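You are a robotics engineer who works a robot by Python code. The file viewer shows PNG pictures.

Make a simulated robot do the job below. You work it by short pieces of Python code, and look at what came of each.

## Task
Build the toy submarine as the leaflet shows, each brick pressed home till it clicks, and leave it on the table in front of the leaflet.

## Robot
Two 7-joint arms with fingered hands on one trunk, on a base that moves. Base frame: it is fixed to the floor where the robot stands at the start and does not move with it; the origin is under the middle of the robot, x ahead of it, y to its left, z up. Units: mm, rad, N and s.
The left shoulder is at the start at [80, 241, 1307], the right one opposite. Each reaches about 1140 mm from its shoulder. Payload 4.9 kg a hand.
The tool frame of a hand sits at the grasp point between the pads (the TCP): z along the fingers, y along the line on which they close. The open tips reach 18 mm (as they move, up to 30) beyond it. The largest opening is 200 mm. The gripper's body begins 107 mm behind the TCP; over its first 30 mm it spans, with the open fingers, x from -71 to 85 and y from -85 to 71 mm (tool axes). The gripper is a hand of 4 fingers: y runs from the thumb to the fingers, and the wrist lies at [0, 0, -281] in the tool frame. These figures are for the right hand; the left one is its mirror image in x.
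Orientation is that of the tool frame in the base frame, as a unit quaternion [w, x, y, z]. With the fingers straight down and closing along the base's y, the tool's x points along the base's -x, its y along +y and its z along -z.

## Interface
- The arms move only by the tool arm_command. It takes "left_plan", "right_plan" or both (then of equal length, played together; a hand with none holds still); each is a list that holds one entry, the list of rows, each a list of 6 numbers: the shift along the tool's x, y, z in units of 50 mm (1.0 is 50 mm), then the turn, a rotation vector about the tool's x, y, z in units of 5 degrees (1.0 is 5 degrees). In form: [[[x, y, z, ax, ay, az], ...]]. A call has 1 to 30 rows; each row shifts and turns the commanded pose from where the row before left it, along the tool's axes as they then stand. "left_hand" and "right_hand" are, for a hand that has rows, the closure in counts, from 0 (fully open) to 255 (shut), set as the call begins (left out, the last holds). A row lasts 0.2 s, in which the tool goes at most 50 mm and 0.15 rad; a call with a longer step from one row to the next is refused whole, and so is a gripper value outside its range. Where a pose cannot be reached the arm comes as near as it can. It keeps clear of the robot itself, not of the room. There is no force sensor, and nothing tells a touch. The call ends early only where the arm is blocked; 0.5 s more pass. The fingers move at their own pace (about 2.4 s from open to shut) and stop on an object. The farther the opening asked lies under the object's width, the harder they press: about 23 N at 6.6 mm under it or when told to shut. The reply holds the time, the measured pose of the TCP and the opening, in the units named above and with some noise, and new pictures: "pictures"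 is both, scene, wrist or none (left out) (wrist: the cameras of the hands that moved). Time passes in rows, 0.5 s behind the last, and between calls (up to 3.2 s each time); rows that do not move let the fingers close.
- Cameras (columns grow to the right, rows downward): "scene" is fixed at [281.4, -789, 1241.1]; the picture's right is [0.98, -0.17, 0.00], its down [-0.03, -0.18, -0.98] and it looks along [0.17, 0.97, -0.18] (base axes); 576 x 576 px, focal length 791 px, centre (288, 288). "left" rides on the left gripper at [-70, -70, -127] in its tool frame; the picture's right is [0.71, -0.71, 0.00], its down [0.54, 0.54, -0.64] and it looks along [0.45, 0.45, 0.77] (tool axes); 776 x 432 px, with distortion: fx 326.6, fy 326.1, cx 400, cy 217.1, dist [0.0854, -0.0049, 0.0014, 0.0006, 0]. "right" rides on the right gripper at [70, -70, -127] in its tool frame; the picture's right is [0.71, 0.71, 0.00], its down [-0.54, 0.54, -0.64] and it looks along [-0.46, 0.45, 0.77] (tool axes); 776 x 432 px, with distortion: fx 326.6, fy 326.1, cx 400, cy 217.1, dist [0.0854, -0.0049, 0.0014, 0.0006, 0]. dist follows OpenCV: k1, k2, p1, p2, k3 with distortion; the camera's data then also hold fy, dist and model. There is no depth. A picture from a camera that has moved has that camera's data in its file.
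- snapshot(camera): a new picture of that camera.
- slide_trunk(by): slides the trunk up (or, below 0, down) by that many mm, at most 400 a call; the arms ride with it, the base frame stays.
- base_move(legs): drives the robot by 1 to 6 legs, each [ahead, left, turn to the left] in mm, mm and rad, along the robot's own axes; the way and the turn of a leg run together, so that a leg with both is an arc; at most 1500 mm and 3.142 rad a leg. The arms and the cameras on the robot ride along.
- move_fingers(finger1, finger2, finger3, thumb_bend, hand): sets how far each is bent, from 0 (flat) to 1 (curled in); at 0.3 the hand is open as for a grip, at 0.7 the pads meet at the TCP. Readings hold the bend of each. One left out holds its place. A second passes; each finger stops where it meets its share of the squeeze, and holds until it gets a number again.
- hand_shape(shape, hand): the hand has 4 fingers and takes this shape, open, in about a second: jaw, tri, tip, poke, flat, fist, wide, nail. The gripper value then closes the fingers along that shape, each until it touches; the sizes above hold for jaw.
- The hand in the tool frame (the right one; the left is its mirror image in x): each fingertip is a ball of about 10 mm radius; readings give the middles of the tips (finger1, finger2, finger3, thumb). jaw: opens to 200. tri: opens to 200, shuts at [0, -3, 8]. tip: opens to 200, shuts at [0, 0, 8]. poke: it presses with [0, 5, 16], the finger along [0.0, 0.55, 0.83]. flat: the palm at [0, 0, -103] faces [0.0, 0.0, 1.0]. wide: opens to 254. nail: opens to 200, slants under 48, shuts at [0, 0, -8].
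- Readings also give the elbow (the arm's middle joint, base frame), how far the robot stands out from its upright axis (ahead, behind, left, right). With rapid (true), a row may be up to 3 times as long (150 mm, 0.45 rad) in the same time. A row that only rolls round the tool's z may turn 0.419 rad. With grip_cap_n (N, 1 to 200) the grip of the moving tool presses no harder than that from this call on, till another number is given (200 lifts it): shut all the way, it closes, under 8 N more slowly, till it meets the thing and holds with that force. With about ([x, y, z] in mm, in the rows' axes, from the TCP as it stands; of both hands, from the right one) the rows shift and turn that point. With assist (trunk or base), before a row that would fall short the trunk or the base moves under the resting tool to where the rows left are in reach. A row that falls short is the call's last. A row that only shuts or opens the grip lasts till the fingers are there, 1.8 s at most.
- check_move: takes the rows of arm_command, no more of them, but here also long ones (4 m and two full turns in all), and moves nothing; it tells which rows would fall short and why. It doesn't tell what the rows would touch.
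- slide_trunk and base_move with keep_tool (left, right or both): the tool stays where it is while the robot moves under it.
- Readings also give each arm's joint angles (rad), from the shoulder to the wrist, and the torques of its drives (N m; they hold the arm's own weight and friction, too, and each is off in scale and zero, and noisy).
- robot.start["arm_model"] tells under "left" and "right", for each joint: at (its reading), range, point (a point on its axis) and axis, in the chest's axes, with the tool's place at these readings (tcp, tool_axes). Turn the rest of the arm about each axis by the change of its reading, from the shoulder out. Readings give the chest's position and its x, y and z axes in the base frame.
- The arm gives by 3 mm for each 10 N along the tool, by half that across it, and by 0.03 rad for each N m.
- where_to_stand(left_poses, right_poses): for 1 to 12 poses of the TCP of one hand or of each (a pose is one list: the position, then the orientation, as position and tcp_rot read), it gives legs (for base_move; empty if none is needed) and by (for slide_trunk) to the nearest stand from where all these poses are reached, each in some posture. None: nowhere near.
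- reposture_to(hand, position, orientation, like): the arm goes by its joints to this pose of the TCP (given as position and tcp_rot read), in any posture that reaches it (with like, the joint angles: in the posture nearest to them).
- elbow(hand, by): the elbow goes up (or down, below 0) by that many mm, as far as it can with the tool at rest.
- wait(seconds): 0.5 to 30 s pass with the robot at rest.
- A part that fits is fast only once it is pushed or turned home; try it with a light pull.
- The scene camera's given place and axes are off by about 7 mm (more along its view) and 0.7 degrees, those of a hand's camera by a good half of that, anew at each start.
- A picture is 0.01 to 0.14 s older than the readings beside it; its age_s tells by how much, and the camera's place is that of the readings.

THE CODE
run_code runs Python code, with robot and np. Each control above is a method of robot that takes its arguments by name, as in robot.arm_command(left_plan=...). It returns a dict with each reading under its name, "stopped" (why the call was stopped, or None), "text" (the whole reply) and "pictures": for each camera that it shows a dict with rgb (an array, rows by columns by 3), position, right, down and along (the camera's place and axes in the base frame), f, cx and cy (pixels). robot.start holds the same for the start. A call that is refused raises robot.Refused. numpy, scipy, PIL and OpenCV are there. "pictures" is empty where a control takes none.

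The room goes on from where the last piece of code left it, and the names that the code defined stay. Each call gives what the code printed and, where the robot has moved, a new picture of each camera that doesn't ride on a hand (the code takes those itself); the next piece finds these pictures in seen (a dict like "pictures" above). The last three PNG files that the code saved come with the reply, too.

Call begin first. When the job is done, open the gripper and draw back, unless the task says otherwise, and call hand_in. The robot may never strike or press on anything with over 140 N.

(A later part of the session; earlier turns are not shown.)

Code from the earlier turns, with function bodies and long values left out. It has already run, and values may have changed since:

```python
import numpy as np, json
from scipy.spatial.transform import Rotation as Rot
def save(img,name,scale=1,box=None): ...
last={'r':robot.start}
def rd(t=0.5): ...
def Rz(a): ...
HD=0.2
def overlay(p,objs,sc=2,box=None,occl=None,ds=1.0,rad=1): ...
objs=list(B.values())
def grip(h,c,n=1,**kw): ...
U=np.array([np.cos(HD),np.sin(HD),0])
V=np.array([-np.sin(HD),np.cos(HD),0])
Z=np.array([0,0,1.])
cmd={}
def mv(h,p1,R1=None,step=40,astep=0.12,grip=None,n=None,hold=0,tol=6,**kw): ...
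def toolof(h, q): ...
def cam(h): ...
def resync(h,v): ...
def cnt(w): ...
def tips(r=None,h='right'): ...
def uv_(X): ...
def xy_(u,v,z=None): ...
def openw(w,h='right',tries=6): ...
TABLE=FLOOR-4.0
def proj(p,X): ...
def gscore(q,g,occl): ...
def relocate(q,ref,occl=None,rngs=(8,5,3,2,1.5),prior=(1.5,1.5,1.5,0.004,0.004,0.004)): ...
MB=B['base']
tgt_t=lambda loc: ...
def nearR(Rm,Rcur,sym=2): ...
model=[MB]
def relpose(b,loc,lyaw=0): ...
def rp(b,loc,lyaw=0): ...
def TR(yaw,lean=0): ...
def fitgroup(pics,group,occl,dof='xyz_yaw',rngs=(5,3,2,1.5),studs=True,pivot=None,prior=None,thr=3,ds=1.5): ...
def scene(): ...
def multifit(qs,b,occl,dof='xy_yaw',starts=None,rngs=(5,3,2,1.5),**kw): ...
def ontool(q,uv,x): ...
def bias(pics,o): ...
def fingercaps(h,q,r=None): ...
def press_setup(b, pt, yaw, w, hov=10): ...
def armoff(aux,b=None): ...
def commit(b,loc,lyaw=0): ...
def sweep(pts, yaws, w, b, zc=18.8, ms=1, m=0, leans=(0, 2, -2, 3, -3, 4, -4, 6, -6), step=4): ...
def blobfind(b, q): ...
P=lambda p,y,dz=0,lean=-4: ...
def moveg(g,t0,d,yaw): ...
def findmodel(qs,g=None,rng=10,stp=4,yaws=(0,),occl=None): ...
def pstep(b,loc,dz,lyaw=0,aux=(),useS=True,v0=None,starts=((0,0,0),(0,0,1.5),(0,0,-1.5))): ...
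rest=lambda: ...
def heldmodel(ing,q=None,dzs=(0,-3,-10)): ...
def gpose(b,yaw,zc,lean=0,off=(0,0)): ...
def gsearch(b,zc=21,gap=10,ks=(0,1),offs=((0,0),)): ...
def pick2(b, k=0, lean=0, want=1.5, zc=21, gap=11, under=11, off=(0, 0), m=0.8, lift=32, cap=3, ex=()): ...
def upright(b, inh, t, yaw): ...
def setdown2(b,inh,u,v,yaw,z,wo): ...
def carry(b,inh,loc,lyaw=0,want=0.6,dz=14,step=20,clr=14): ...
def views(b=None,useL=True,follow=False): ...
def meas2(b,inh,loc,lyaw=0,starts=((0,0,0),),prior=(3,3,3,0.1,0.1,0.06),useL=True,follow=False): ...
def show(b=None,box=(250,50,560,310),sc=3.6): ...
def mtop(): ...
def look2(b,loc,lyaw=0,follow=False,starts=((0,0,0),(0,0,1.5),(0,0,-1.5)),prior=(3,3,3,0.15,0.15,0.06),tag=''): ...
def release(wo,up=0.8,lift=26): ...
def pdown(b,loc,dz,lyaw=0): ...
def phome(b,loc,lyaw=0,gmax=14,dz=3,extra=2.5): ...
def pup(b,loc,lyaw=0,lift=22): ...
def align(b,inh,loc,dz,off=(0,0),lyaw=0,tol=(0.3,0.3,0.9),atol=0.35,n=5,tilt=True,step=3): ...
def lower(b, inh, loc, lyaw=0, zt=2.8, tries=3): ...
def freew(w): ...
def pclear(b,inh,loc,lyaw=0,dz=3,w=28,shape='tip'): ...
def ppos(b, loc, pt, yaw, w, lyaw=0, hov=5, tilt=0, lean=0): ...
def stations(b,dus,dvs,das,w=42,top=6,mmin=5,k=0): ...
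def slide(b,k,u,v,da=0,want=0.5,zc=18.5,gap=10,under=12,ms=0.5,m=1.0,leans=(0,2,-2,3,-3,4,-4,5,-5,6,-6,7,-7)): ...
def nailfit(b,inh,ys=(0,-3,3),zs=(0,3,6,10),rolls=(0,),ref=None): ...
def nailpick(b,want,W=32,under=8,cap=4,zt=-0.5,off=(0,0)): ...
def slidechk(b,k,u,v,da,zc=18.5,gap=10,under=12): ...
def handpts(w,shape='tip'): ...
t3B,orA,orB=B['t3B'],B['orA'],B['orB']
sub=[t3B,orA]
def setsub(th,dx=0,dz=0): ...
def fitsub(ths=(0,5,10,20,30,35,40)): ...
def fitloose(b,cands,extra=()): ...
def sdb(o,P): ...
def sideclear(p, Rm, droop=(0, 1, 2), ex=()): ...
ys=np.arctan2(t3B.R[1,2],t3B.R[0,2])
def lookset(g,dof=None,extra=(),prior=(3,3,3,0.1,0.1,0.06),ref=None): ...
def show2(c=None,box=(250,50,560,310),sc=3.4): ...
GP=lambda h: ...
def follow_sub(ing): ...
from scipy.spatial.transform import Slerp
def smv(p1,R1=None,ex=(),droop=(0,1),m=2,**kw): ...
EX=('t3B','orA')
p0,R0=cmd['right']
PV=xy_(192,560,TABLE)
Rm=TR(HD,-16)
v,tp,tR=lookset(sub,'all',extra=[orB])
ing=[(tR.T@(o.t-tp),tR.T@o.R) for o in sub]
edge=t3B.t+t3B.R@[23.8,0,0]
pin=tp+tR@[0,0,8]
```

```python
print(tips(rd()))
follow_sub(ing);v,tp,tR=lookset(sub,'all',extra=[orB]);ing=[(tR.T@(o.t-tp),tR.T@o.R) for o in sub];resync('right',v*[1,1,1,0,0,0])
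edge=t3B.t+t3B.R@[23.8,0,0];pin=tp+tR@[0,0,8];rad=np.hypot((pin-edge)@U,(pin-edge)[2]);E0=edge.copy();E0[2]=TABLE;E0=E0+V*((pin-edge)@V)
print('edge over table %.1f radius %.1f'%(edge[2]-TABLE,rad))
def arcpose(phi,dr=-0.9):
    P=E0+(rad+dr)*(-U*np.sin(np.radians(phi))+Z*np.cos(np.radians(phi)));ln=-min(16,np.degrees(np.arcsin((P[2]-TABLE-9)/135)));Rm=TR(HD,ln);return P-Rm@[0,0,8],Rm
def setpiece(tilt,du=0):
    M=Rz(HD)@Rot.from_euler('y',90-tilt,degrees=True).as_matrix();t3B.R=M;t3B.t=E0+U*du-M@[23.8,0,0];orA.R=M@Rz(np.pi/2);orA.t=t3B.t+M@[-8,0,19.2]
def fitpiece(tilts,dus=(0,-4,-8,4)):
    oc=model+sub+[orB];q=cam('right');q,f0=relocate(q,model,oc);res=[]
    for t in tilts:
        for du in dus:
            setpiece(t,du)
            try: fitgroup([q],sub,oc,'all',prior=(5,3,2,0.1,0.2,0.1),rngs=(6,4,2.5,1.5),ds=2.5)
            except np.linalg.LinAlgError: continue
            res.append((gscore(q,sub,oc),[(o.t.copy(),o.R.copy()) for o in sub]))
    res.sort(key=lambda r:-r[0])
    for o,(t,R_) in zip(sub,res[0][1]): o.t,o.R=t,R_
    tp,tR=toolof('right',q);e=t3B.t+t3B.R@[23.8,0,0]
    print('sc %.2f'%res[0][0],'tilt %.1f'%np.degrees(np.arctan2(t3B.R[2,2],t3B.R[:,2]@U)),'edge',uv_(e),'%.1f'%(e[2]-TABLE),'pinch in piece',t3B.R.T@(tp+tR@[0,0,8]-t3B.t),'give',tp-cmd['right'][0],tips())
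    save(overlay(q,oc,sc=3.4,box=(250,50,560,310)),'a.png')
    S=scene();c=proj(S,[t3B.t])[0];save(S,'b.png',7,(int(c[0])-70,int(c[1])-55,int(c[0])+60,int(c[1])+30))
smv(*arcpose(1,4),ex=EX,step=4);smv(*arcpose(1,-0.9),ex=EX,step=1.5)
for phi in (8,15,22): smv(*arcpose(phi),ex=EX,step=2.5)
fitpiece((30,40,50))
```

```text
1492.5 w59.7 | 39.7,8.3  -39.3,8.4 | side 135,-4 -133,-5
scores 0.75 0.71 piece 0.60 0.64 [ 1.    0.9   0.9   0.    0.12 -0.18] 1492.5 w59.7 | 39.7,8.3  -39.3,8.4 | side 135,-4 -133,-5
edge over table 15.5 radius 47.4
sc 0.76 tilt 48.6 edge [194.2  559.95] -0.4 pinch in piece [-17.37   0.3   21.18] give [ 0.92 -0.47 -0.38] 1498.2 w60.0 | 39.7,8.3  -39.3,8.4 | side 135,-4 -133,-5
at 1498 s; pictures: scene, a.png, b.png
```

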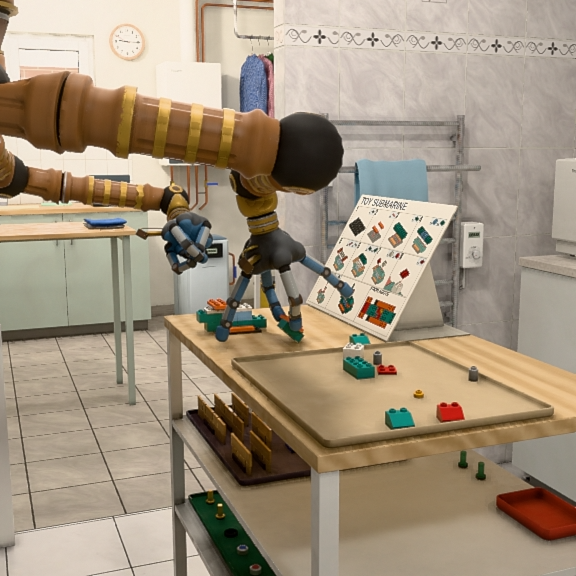

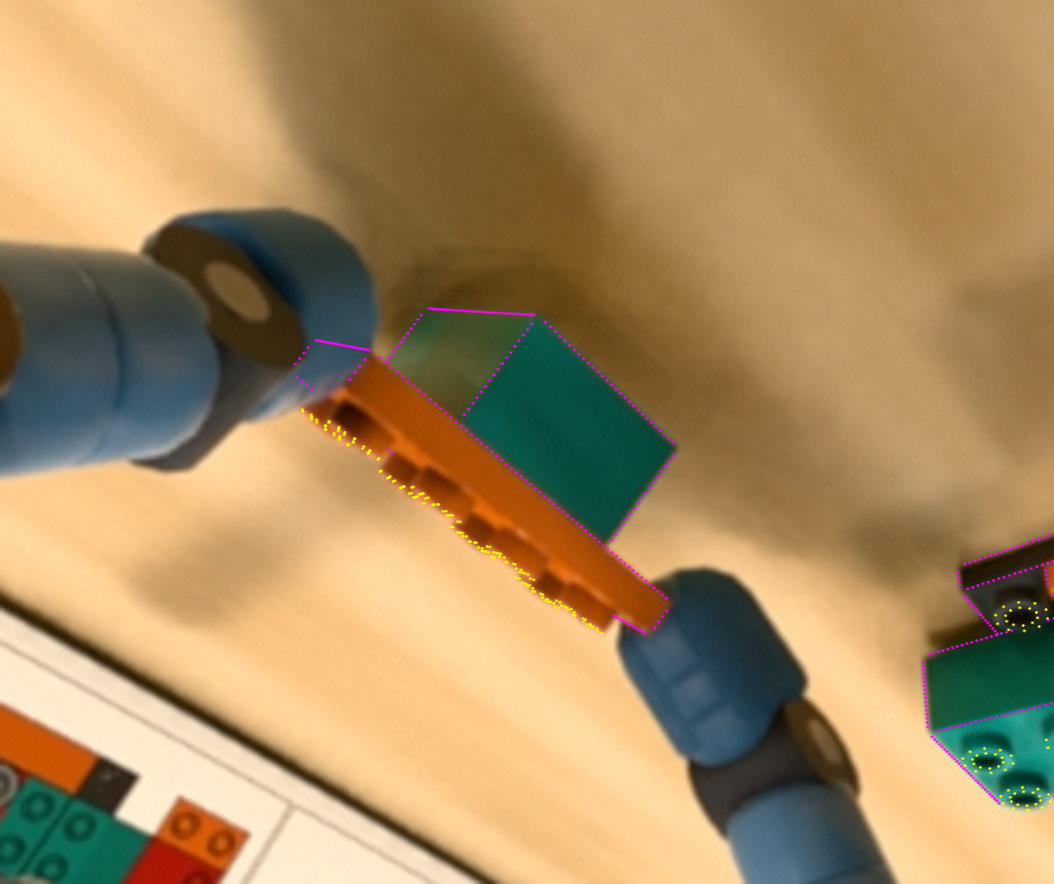

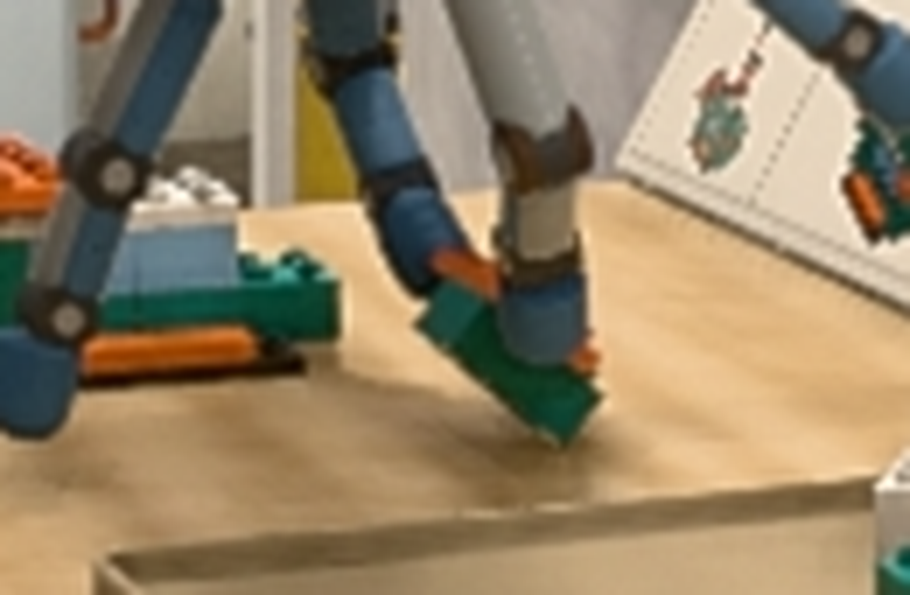

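```python
for phi in (30,38,46,53,58,62.5): smv(*arcpose(phi),ex=EX,step=2.5)
fitpiece((80,90))
tilt=np.degrees(np.arctan2(t3B.R[2,2],t3B.R[:,2]@U))
if tilt>82:
    openw(76);smv(cmd['right'][0]+[0,0,35],ex=EX,step=8);fitpiece((90,))
```

```text
sc 0.60 tilt 89.3 edge [194.51 560.27] 0.2 pinch in piece [-17.77   0.59  19.75] give [ 0.39  0.5  -1.06] 1504.6 w59.9 | 39.7,8.3  -39.3,8.4 | side 135,-4 -133,-5
sc 0.64 tilt 89.8 edge [194.02 560.19] -0.5 pinch in piece [-17.88   0.97  55.32] give [-0.24  0.47 -1.5 ] 1508.3 w74.3 | 47.2,8.3  -48.4,8.0 | side 146,-14 -144,-12
at 1508 s; pictures: scene, a.png, b.png
```

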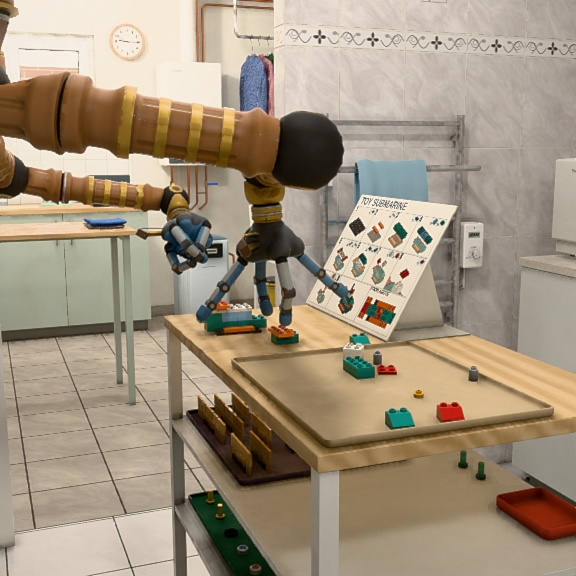

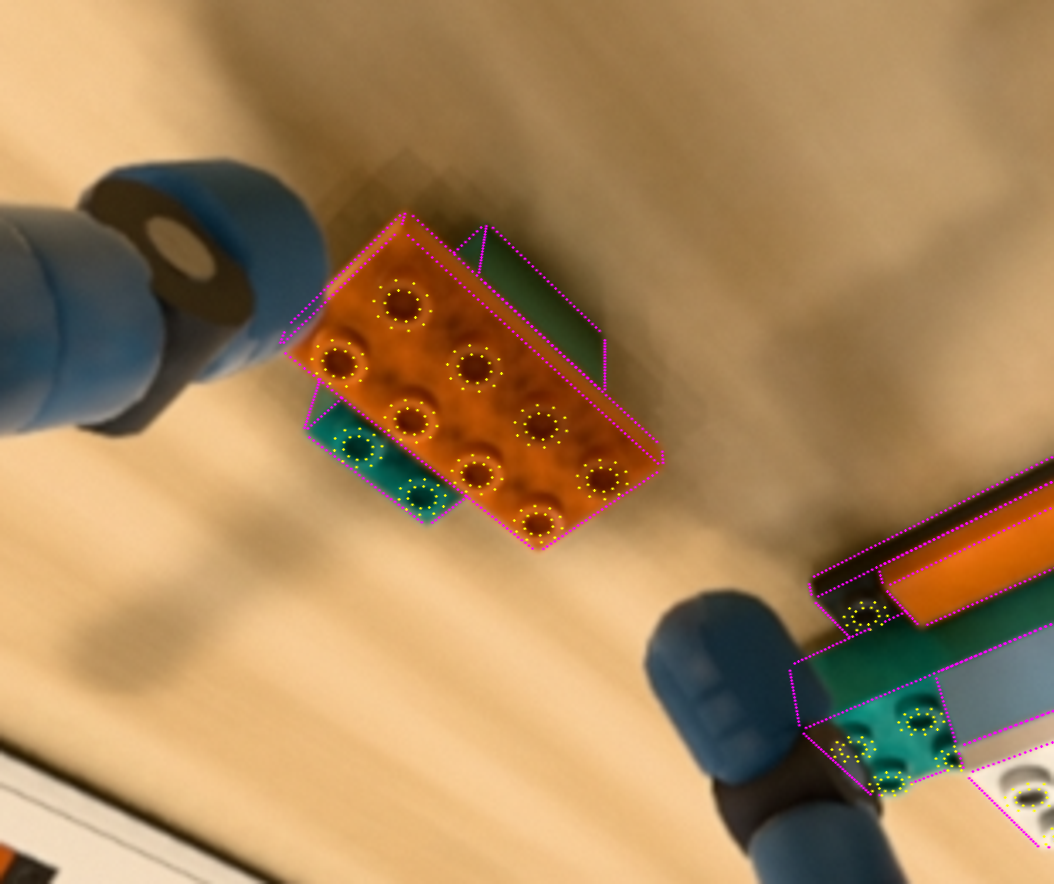

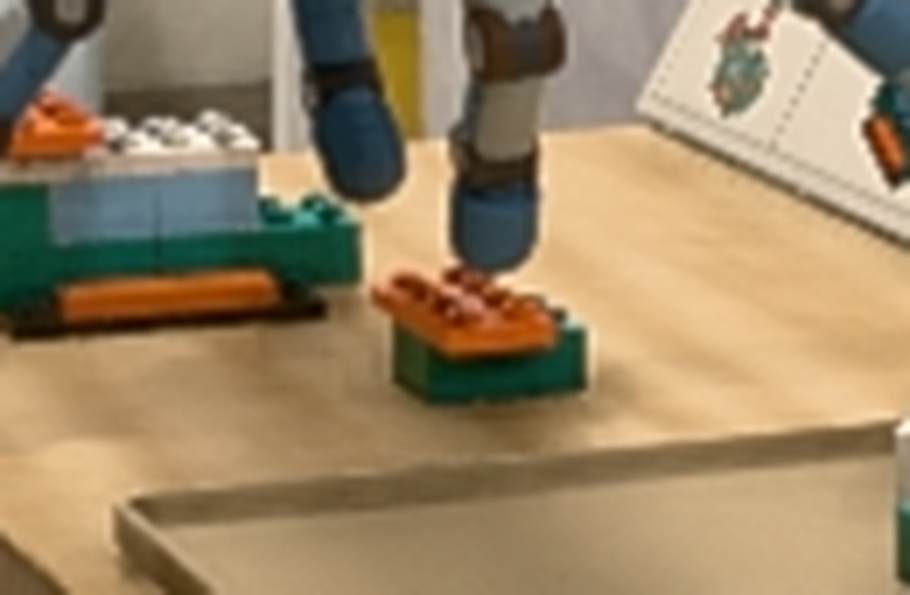

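```python
y=np.arctan2(t3B.R[1,0],t3B.R[0,0]);t3B.R=Rz(y);t3B.t[2]=TABLE;orA.R=Rz(y+np.pi/2);orA.t=t3B.t+t3B.R@[-8,0,19.2]
smv(cmd['right'][0]+[0,0,40],step=12)
Rm=TR(MB.yaw,0);GP=lambda h:tgt_t([14,0,36+h])-Rm@[0,0,8]
smv(GP(55),Rm,step=20);freew(44)
v=look2(orB,[-32,0,51.2],np.pi/2,follow=True);resync('right',v);Rm=TR(MB.yaw,0)
smv(GP(20),Rm,step=10);v=look2(orB,[-32,0,51.2],np.pi/2);resync('right',v*[1,1,1,0,0,0])
print(sideclear(GP(0),Rm))
smv(GP(0),Rm,step=5)
grip('right',cnt(22),2,grip_cap_n=2.5);rd();print(tips())
grp=model+[orB];t0=[(o.t.copy(),o.R.copy()) for o in grp];dyaw=HD-MB.yaw;p0,R0=cmd['right'];c0=MB.t.copy();dd=xy_(150,690,TABLE)-c0
mv('right',c0+dd+Rz(dyaw)@(p0-c0),Rz(dyaw)@R0,step=3);moveg(grp,t0,dd,dyaw);print(tips())
openw(46);smv(cmd['right'][0]+[0,0,40],step=8)
v=look2(orB,[-32,0,51.2],np.pi/2,follow=True);resync('right',v);print(uv_(MB.t),np.degrees(MB.yaw-HD));show(orB)
```

```text
follow (np.float64(0.5422493299479166), array([-0.54,  0.44,  0.  ]))
 tcp 97.6 give [-1.91  0.28 -1.41] rel [-3.13  3.66  3.98] ang [ 0.13 -0.6   2.85] sc 0.69 (np.float64(0.56), np.float64(0.73)) 1514.6 w43.3 | 31.2,8.2  -32.4,7.2 
 tcp 64.3 give [0.63 0.05 0.26] rel [-3.18  3.7   4.01] ang [ 0.27 -0.52  2.78] sc 0.67 (np.float64(0.58), np.float64(0.7)) 1515.9 w43.3 | 31.2,8.2  -32.4,7.2 
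[[(35.9, 't3A'), (44.5, 'w6')], [(22.3, 't3A'), (34.8, 'w6')], [(9.8, 't3A'), (22.8, 'w6')]]
1519.2 w27.4 | 24.4,7.7  -24.3,7.9 | side 136,-4 -136,-4
1522.5 w27.5 | 24.4,7.7  -24.3,7.9 | side 136,-4 -136,-4
follow (np.float64(0.5550556037334191), array([-0.2 , -0.79,  0.  ]))
 tcp 83.7 give [-0.16  0.72 -0.26] rel [-3.09  3.65  4.08] ang [ 0.06 -0.68  2.72] sc 0.67 (np.float64(0.57), np.float64(0.74)) 1526.3 w44.2 | 33.5,9.1  -32.5,8.9 
[149.65 689.27] -0.9051858806085213
at 1526 s; pictures: scene, a.png, b.png
```

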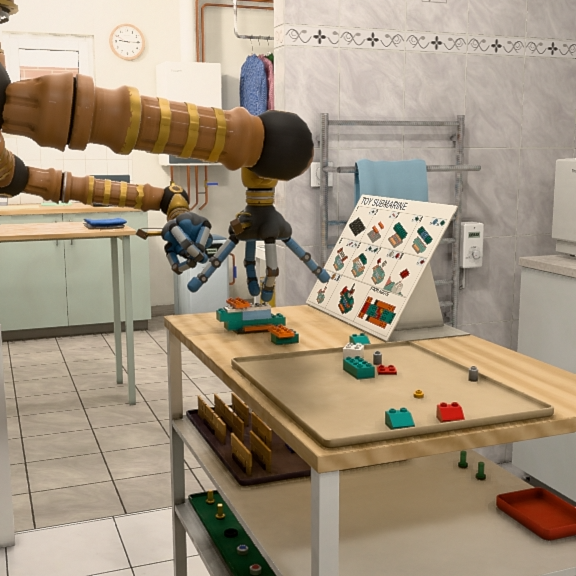

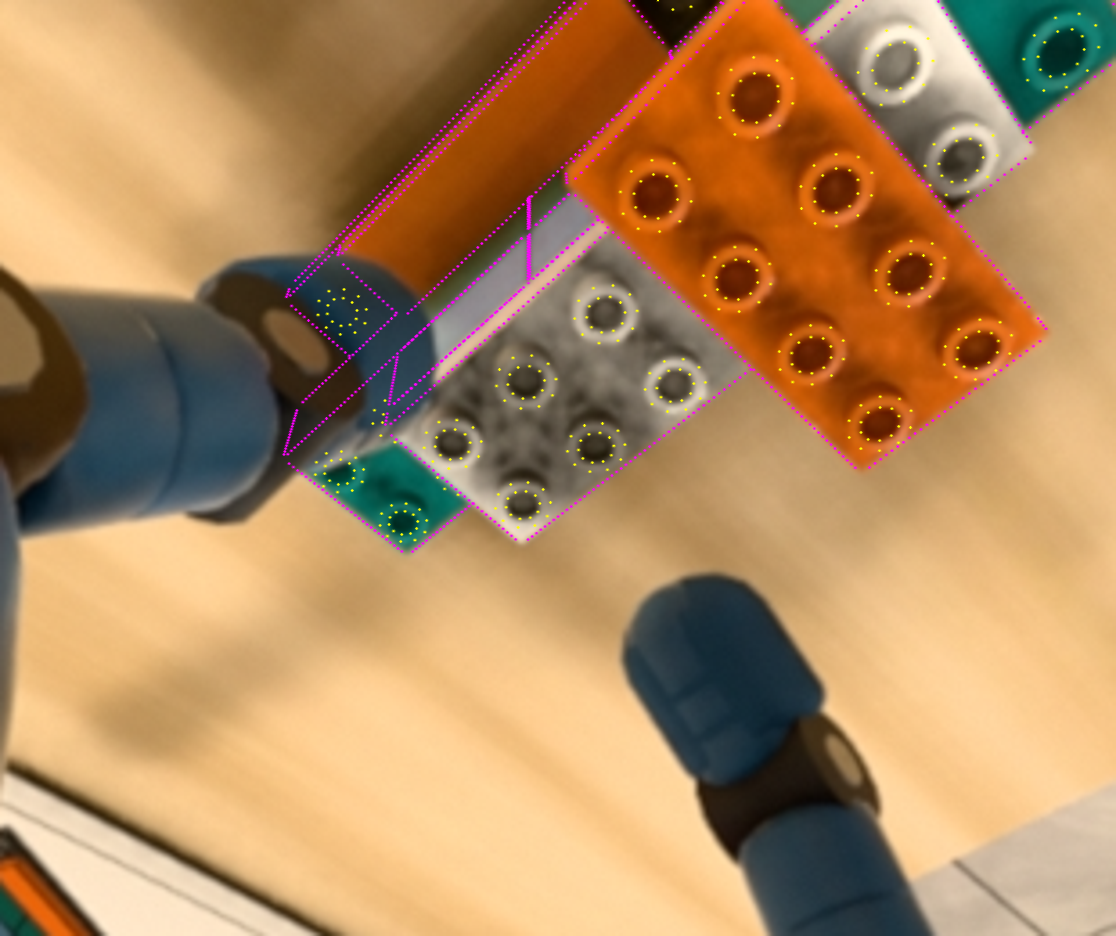

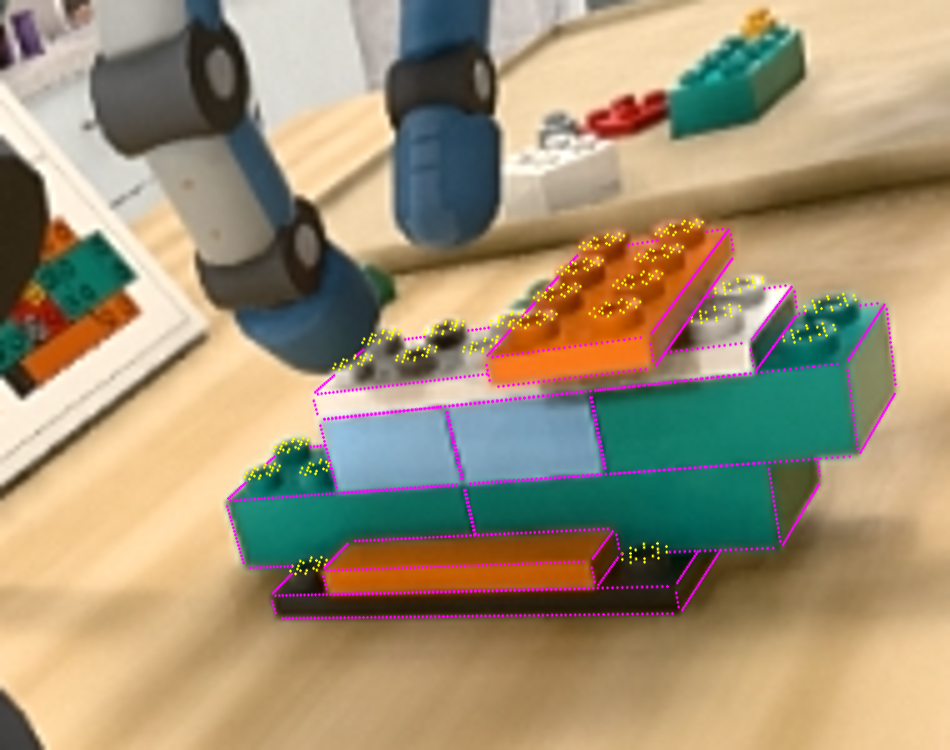

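```python
attached=[];loose=[orB];DROOP=[(0,1)]
def setb(b,t,R_):
    for o in attached: o.t=t+R_@b.R.T@(o.t-b.t);o.R=R_@b.R.T@o.R
    b.t,b.R=t.copy(),R_.copy()
def views(b=None,useL=True,follow=False):
    oc=model+[o for o in ([b] if b is not None else [])+attached+loose if o not in model];oc=list(dict.fromkeys(oc));mdl=[o for o in model if o is not b]
    q=cam('right')
    if follow:
        lo=[(o,MB.R.T@(o.t-MB.t),MB.R.T@o.R) for o in loose if o is not b]
        s=findmodel([q],mdl,rng=3,stp=3,occl=oc);print('follow %.2f'%s[0],s[1])
        for o,t,R_ in lo: o.t=MB.t+MB.R@t;o.R=MB.R@R_
    q,f0=relocate(q,mdl,oc);qs=[q]
    L=cam('left');L['caps']=np.vstack([L['caps'],q['caps']]);L,f1=relocate(L,mdl,oc);L['w']=0.7;last['L']=L
    if f1['score']>0.3: qs.append(L)
    tp,tR=toolof('right',q);v=np.concatenate([tp-cmd['right'][0],np.degrees(Rot.from_matrix(tR@cmd['right'][1].T).as_rotvec())])
    last['ms']=(round(float(f0['score']),2),round(float(f1['score']),2));last['qs']=qs;last['oc']=oc
    if f0['score']<0.33 or f1['score']<0.5: show(b);raise RuntimeError('model not where expected %s'%(last['ms'],))
    return qs,oc,tp,tR,v
def meas2(b,inh,loc,lyaw=0,starts=((0,0,0),),prior=(3,3,3,0.1,0.1,0.06),useL=True,follow=False):
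    p,Rm=cmd['right'];setb(b,p+Rm@inh[0],Rm@inh[1])
    qs,oc,tp,tR,v=views(b,useL,follow);setb(b,tp+tR@inh[0],tR@inh[1])
    if attached: fitgroup(qs,[b]+attached,oc,'all',prior=prior,rngs=(4,2.5,1.5,1.5));s=np.mean([gscore(q,[b]+attached,oc) for q in qs])
    else: s=multifit(qs,b,oc,'all',starts=[tR@np.array(x,float) for x in starts],prior=prior,rngs=(4,2.5,1.5,1.5))['score']
    inh=(tR.T@(b.t-tp),tR.T@b.R);print(rp(b,loc,lyaw),'| inh',inh[0],'arm',v[:3],'sc %.2f'%s,last['ms'],'w%.1f'%last['r']['right_width'])
    last['inh']=inh
    if s<0.33: show(b);raise RuntimeError('part not where expected')
    return inh,v
def correct(b,loc,dz,lyaw=0,tilt=True,**kw):
    Rt=nearR(MB.R@Rz(lyaw),b.R,1 if b.kind=='slope' else 4 if b.nx==b.ny else 2);t=tgt_t(loc)+[0,0,dz]
    rv=Rot.from_matrix(Rt@b.R.T).as_rotvec()
    if b.kind=='round': rv=np.cross(b.R[:,2],Z)
    if not tilt: rv[:2]=0
    M=Rot.from_rotvec(rv).as_matrix();p0,R0=cmd['right']
    smv(t+M@(p0-b.t),M@R0,ex=[o.name for o in [b]+attached],droop=DROOP[0],m=1.0,**kw)
def align(b,inh,loc,dz,off=(0,0),lyaw=0,tol=(0.3,0.3,0.9),atol=0.35,n=5,tilt=True,step=3):
    l2=np.array(loc,float)+[off[0],off[1],0]
    for i in range(n):
        correct(b,l2,dz,lyaw,tilt=tilt and i==0,step=step);inh,v=meas2(b,inh,loc,lyaw)
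        d,a=relpose(b,l2,lyaw);d[2]-=dz
        if d[2]>1.7 or np.abs(v[:2]).max()>2.5: show(b);raise RuntimeError('unexpected contact')
        resync('right',v)
        if (np.abs(d)<tol).all() and abs(a[2])<atol: break
    return inh
def show(b=None,box=(250,50,560,310),sc=3.6):
    oc=list(dict.fromkeys(model+([b] if b is not None else [])+attached+loose));qs=last['qs']
    save(overlay(qs[0],oc,sc=sc,box=box),'a.png');L=last.get('L')
    if L is not None:
        c=proj(L,[MB.t+[0,0,50]-U*8])[0];save(np.rot90(overlay(L,oc,sc=4.6,box=(c[0]-80,c[1]-105,c[0]+75,c[1]+105)),-1),'b.png')
ysub=np.arctan2(t3B.R[1,0],t3B.R[0,0]);Rm=TR(ysub,5);GP=lambda h:t3B.t+t3B.R@[-6,0,22.6+h]-Rm@[0,0,8]
smv(cmd['right'][0]+[0,0,15]);smv([GP(0)[0],GP(0)[1],cmd['right'][0][2]],Rm,step=20);freew(75);smv(GP(30),Rm,step=10)
v,tp,tR=lookset(sub,'xy_yaw',extra=[orB]);resync('right',v);Rm=TR(np.arctan2(t3B.R[1,0],t3B.R[0,0]),5)
smv(GP(10),Rm,step=6);v,tp,tR=lookset(sub,'xyz_yaw',extra=[orB]);resync('right',v*[1,1,1,0,0,0])
smv(GP(0),Rm,step=3);v,tp,tR=lookset(sub,'xyz_yaw',extra=[orB]);print(t3B.R.T@(tp+tR@[0,0,8]-t3B.t),t3B.t[2]-TABLE);show2(t3B.t)
```

```text
scores 0.65 0.72 piece 0.52 0.61 [ 0.24  0.89 -0.42  0.12 -0.13  0.03] 1534.2 w74.6 | 47.1,8.4  -47.6,7.7 | side 146,-13 -146,-14
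scores 0.65 0.72 piece 0.61 0.64 [-0.92  0.19  0.11  0.27 -0.42 -0.49] 1535.5 w74.6 | 47.1,8.4  -47.6,7.7 | side 146,-13 -146,-14
scores 0.65 0.72 piece 0.60 0.60 [-0.34 -0.64  0.26  0.23 -0.36 -0.51] 1536.8 w74.6 | 47.1,8.4  -47.6,7.7 | side 146,-13 -146,-14
[-6.3  -0.53 22.73] -0.4388113248545551
at 1537 s; pictures: scene, a.png, b.png
```

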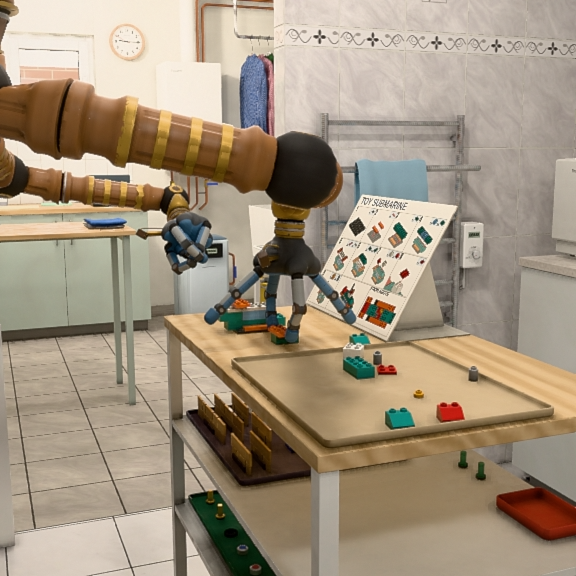

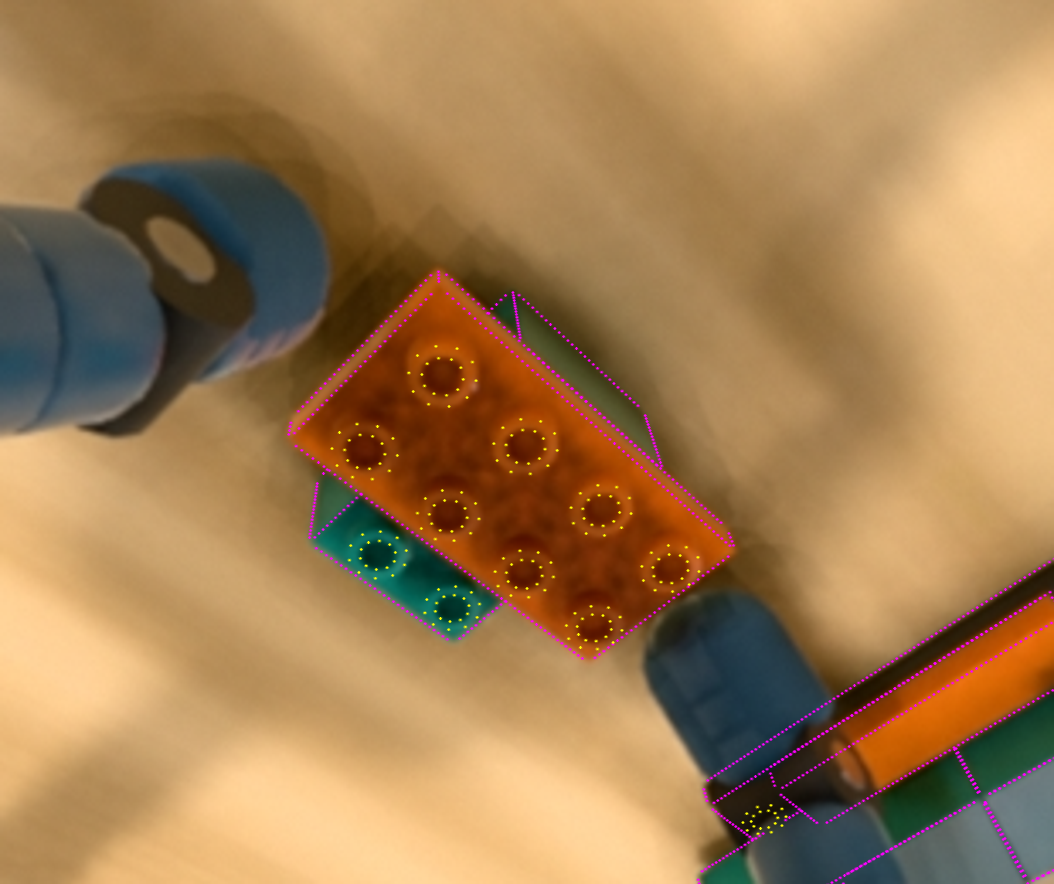

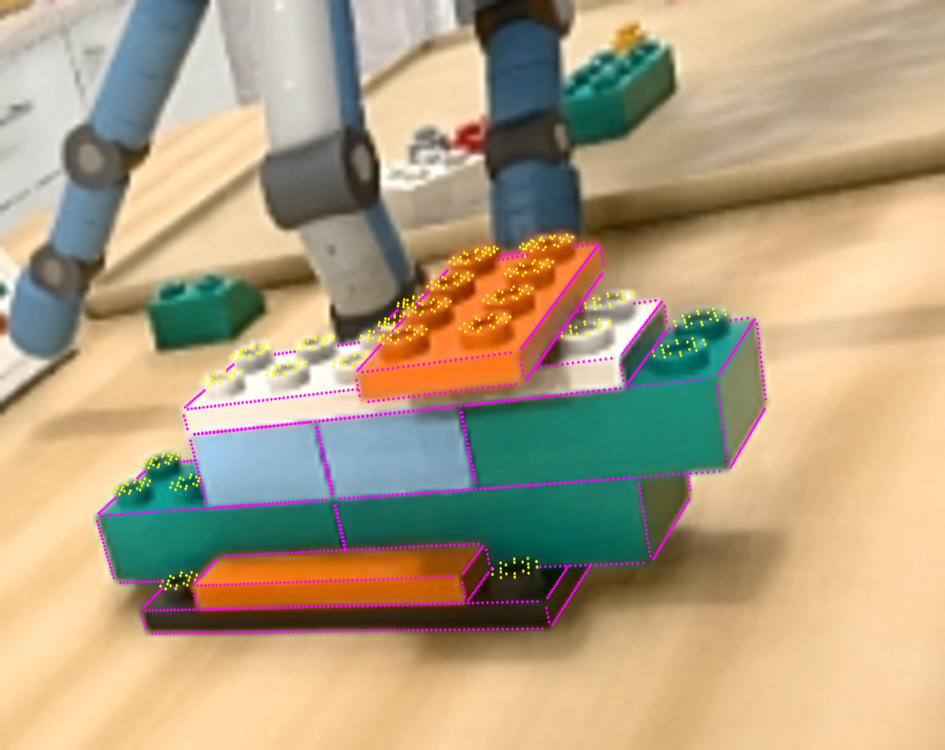

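```python
import inspect
print(tips(), cmd['right'][0], uv_(cmd['right'][0]), DROOP, attached, loose)
for o in objs: print(o.name,o.kind,o.nx,o.ny,o.tall,np.round(uv_(o.t),1),round(o.t[2]-TABLE,1),round(np.degrees(o.yaw-HD),1))
v,tp,tR=lookset(sub,extra=loose);show2(c=t3B.t+[0,0,15])
```

```text
1536.8 w74.6 | 47.1,8.4  -47.6,7.7 | side 146,-13 -146,-14 [531.71 705.66 892.47] [163.5  561.37] [(0, 1)] [] [<Brick object at 0x7f9ecbe074d0>]
slA slope 2 2 1 [135.1  39.3] 4.0 -98.9
slR slope 2 2 1 [213.  35.] 4.0 -106.8
slB slope 2 2 1 [294.5 476.4] 0.0 -91.9
base box 6 4 0 [149.6 689.3] 0.0 -0.9
blA box 2 2 1 [165.6 689. ] 25.6 -0.9
t3A box 3 2 1 [ 93.7 690.2] 25.6 -0.9
tiA tile 4 1 0 [149.3 665.3] 6.4 -0.9
tiB tile 4 1 0 [150.  713.3] 6.4 -0.9
w6 box 6 2 0 [133.7 689.5] 44.8 -0.9
yel round 1 1 0 [227.  145.2] 4.0 -11.9
orA box 4 2 0 [160.7 561.4] 18.8 89.9
orB box 4 2 0 [114.6 693.5] 55.3 91.8
t4A box 4 2 1 [181.6 688.8] 6.4 -0.9
t4B box 4 2 1 [117.7 689.8] 6.4 -180.9
t4C box 4 2 1 [197.9 293. ] 4.0 86.8
blB box 2 2 1 [133.7 689.5] 25.6 -180.9
red box 2 2 0 [245.5 281.6] 4.0 157.3
gA round 1 1 1 [354.4 188. ] 4.0 -11.9
gB round 1 1 1 [255.7 334.8] 4.0 -11.9
t3B box 3 2 1 [168.7 561.4] -0.4 -0.1
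w2 box 2 2 1 [236.5 392.8] 4.0 142.6
scores 0.62 0.72 piece 0.60 0.40 [-0.37 -0.67  0.34  0.2  -0.38 -0.53] 1536.8 w74.6 | 47.1,8.4  -47.6,7.7 | side 146,-13 -146,-14
at 1537 s; pictures: a.png, b.png
```

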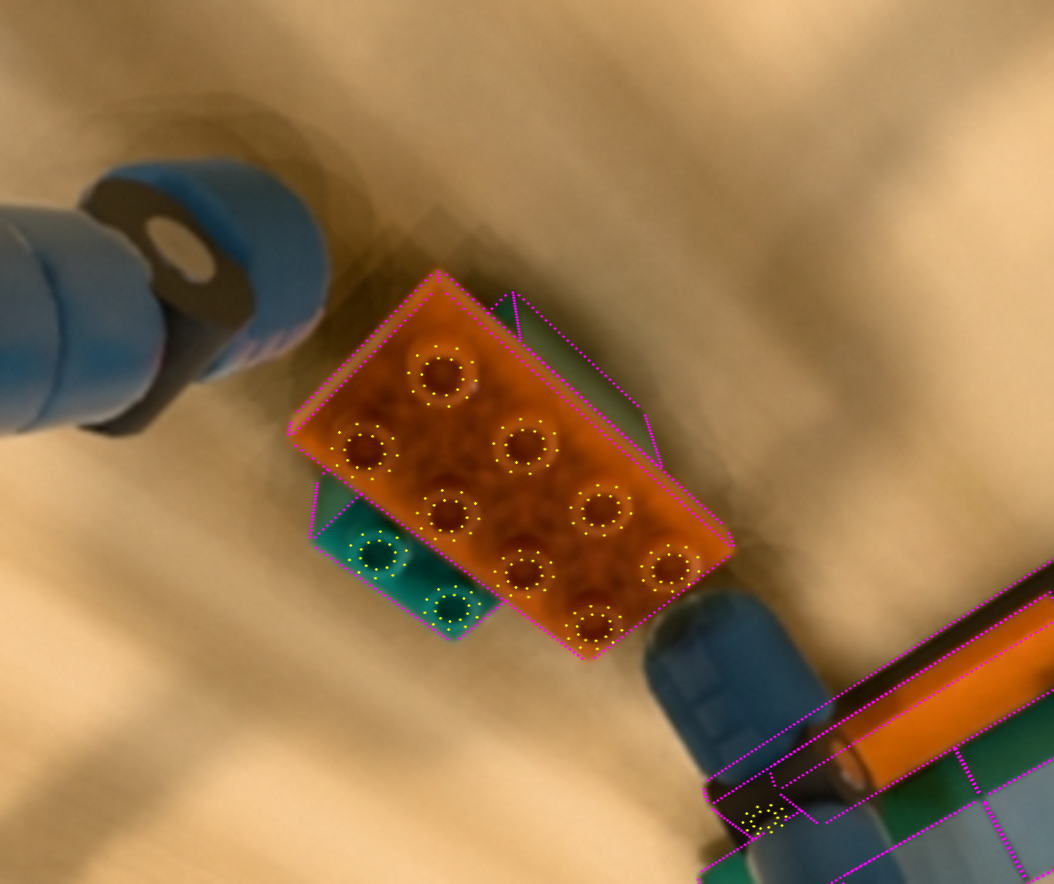

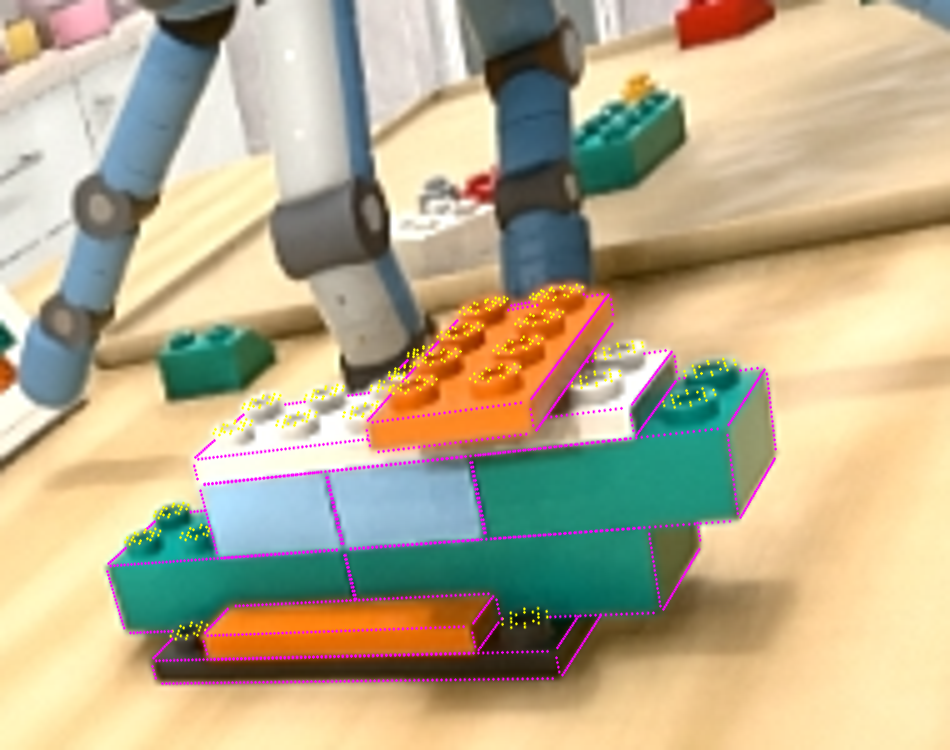

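```python
grip('right',cnt(52),2,grip_cap_n=3);print(tips());rd();print(tips());rd();print(tips())
v,tp,tR=lookset(sub,'all',extra=loose);print(uv_(t3B.t),t3B.t[2]-TABLE)
mv('right',cmd['right'][0]+[0,0,8],step=3)
p,Rm=cmd['right']
for o in sub: o.t=o.t+[0,0,8]
v,tp,tR=lookset(sub,'all',extra=loose);print(uv_(t3B.t),t3B.t[2]-TABLE,np.degrees(Rot.from_matrix(Rz(-HD)@t3B.R).as_rotvec()));show2(c=t3B.t+[0,0,15])
```

```text
1538.1 w61.8 | 40.2,7.7  -39.9,8.1 | side 132,-2 -132,-3
1538.7 w61.8 | 40.2,7.7  -39.9,8.1 | side 132,-1 -131,-2
1539.2 w61.8 | 40.2,7.7  -39.9,8.1 | side 132,-1 -131,-2
scores 0.71 0.72 piece 0.58 0.55 [-0.08 -0.72  0.77  0.18 -0.37 -0.5 ] 1539.2 w61.8 | 40.2,7.7  -39.9,8.1 | side 132,-1 -131,-2
[168.93 559.47] -0.5505695515918205
scores 0.69 0.72 piece 0.57 0.45 [ 0.32 -0.35  0.45  0.19 -0.44 -0.54] 1540.3 w61.4 | 40.2,7.7  -39.9,8.1 | side 132,-1 -131,-2
[168.69 559.91] 6.296272462119532 [0.43 1.72 0.15]
at 1540 s; pictures: scene, a.png, b.png
```

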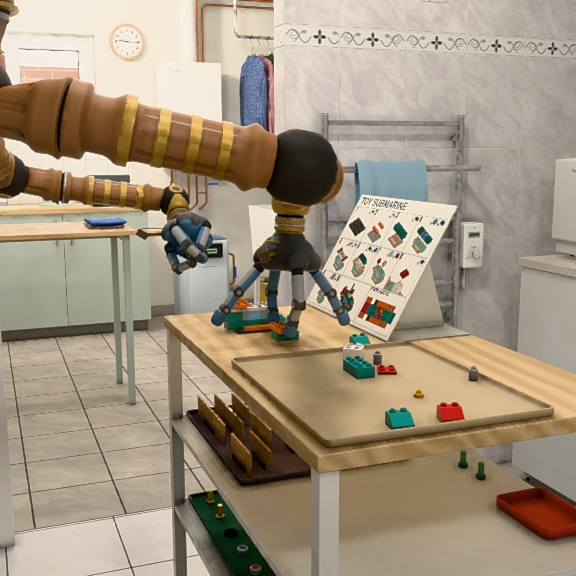

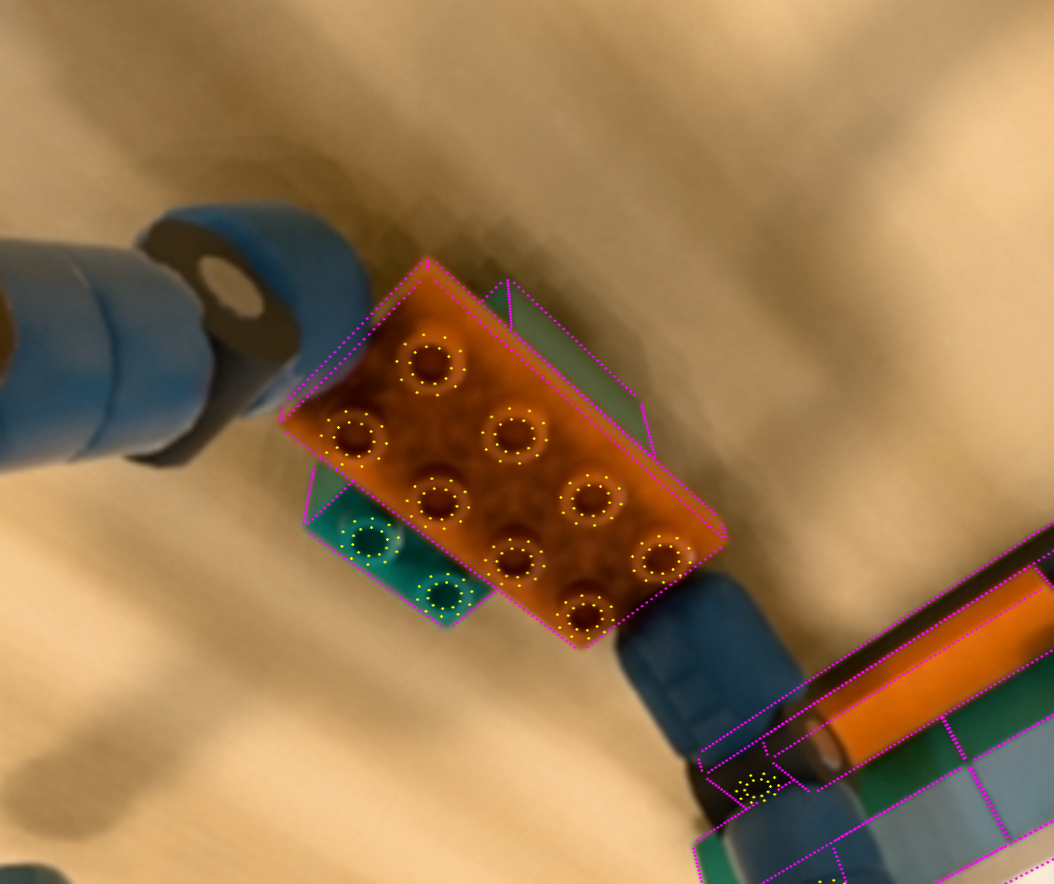

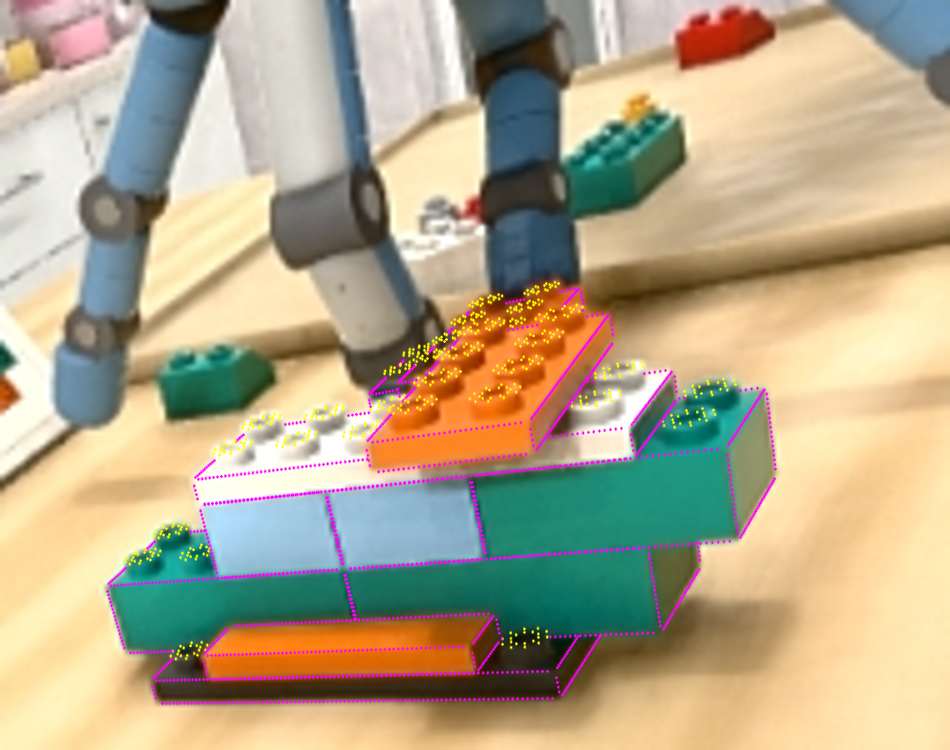

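```python
b=orA;attached[:]=[t3B];LOC=[48,0,44.8];LY=np.pi/2;DROOP[0]=(0,1)
inh=(tR.T@(b.t-tp),tR.T@b.R);resync('right',v);print(inh[0])
ex=['orA','t3B']
smv(cmd['right'][0]+[0,0,58],ex=ex,step=8)
Rt=nearR(MB.R@Rz(LY),b.R,2);Rm=Rt@inh[1].T
p=tgt_t([56,0,44.8+38])-Rm@inh[0];p0=cmd['right'][0]
print(p-p0,np.degrees(Rot.from_matrix(Rm@cmd['right'][1].T).as_rotvec()))
smv(p0+U*((p-p0)@U),Rm,ex=ex,step=12);smv(p,ex=ex,step=14)
print(sideclear(tgt_t(LOC)-Rm@inh[0],Rm,ex=ex))
smv(p-[0,0,20],ex=ex,step=6)
inh,v=meas2(b,inh,LOC,LY);resync('right',v);show(b)
```

```text
[ 1.45 -1.25 12.88]
[ 17.57 134.87  -0.87] [-0.09 -1.77 -1.05]
[[(22.1, 't3A'), (27.9, 'w6')], [(6.8, 't3A'), (10.2, 'w6')], [(-7.9, 'w6'), (-2.6, 't3A')]]
rel [ 6.92 -0.28 17.16] ang [0.02 1.02 0.38] | inh [ 1.58 -1.31 12.83] arm [-0.84 -0.35 -0.91] sc 0.65 (0.66, 0.75) w61.4
at 1548 s; pictures: scene, a.png, b.png
```

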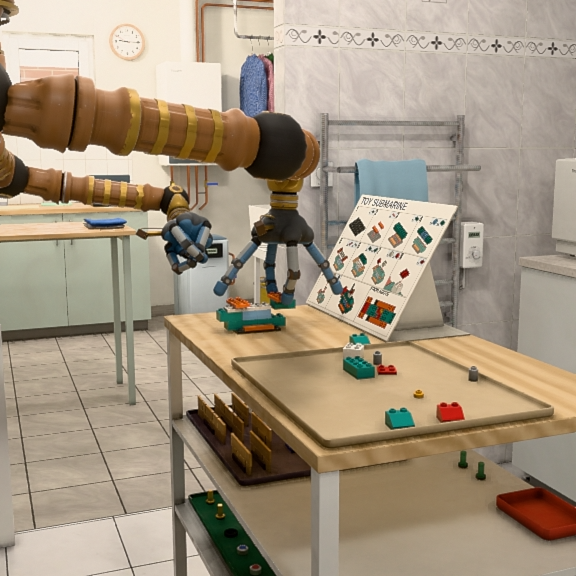

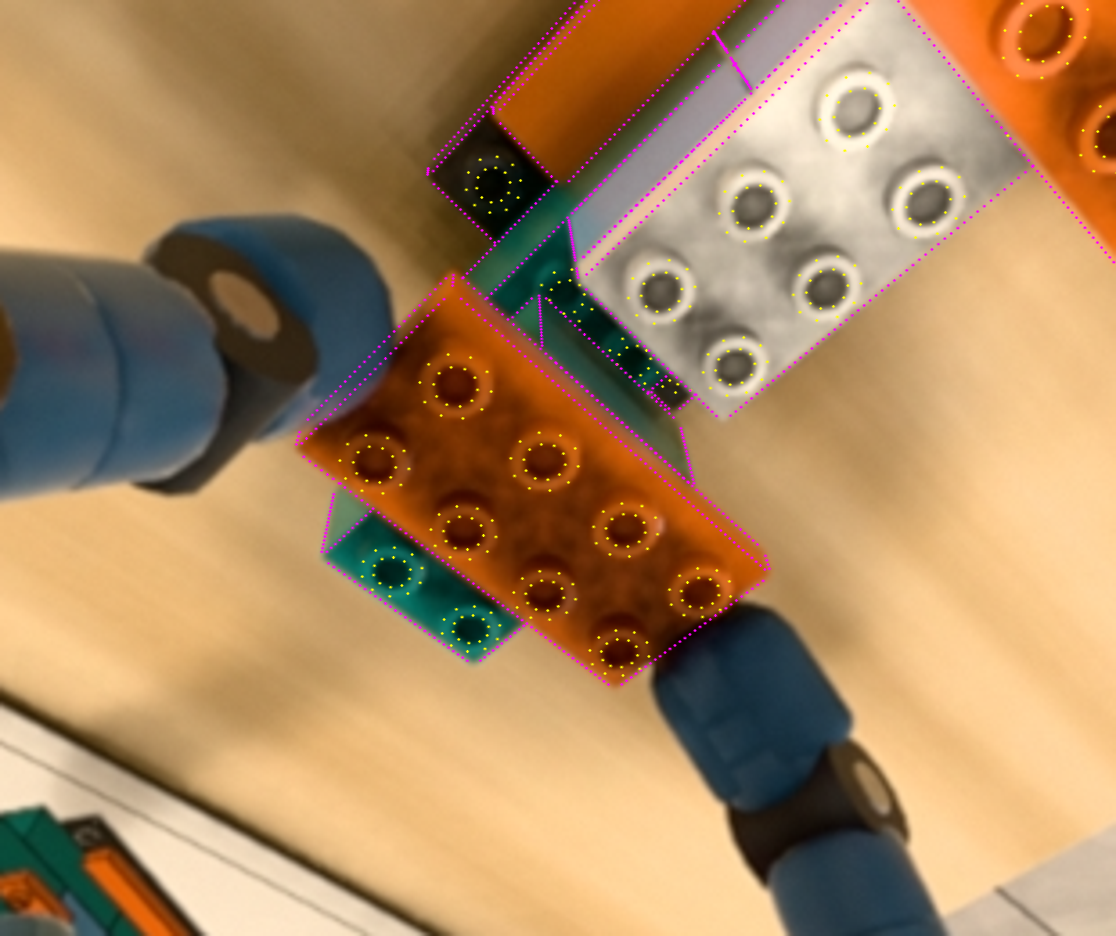

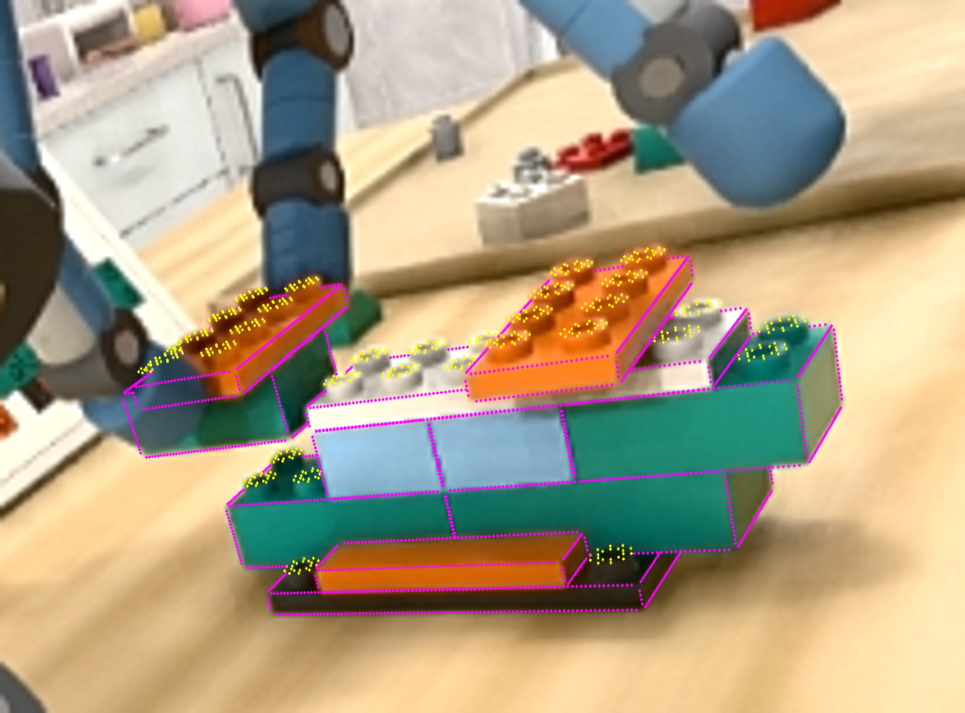

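```python
inh=align(b,inh,LOC,7,off=(2.5,0),lyaw=LY,tol=(0.6,0.5,1),atol=0.5,n=3)
inh=align(b,inh,LOC,5.2,off=(0.25,0),lyaw=LY,tol=(0.35,0.35,0.8),atol=0.45,n=4,step=1.5)
show(b)
```

```text
rel [2.24 0.29 7.61] ang [-0.02 -0.18 -0.12] | inh [ 1.73 -1.38 12.74] arm [-0.18  0.32  0.52] sc 0.57 (0.67, 0.76) w61.4
rel [ 0.09 -0.23  5.66] ang [ 0.04  0.12 -0.19] | inh [ 1.83 -1.4  12.68] arm [ 0.01 -0.24  0.39] sc 0.63 (0.68, 0.77) w61.4
at 1550 s; pictures: scene, a.png, b.png
```

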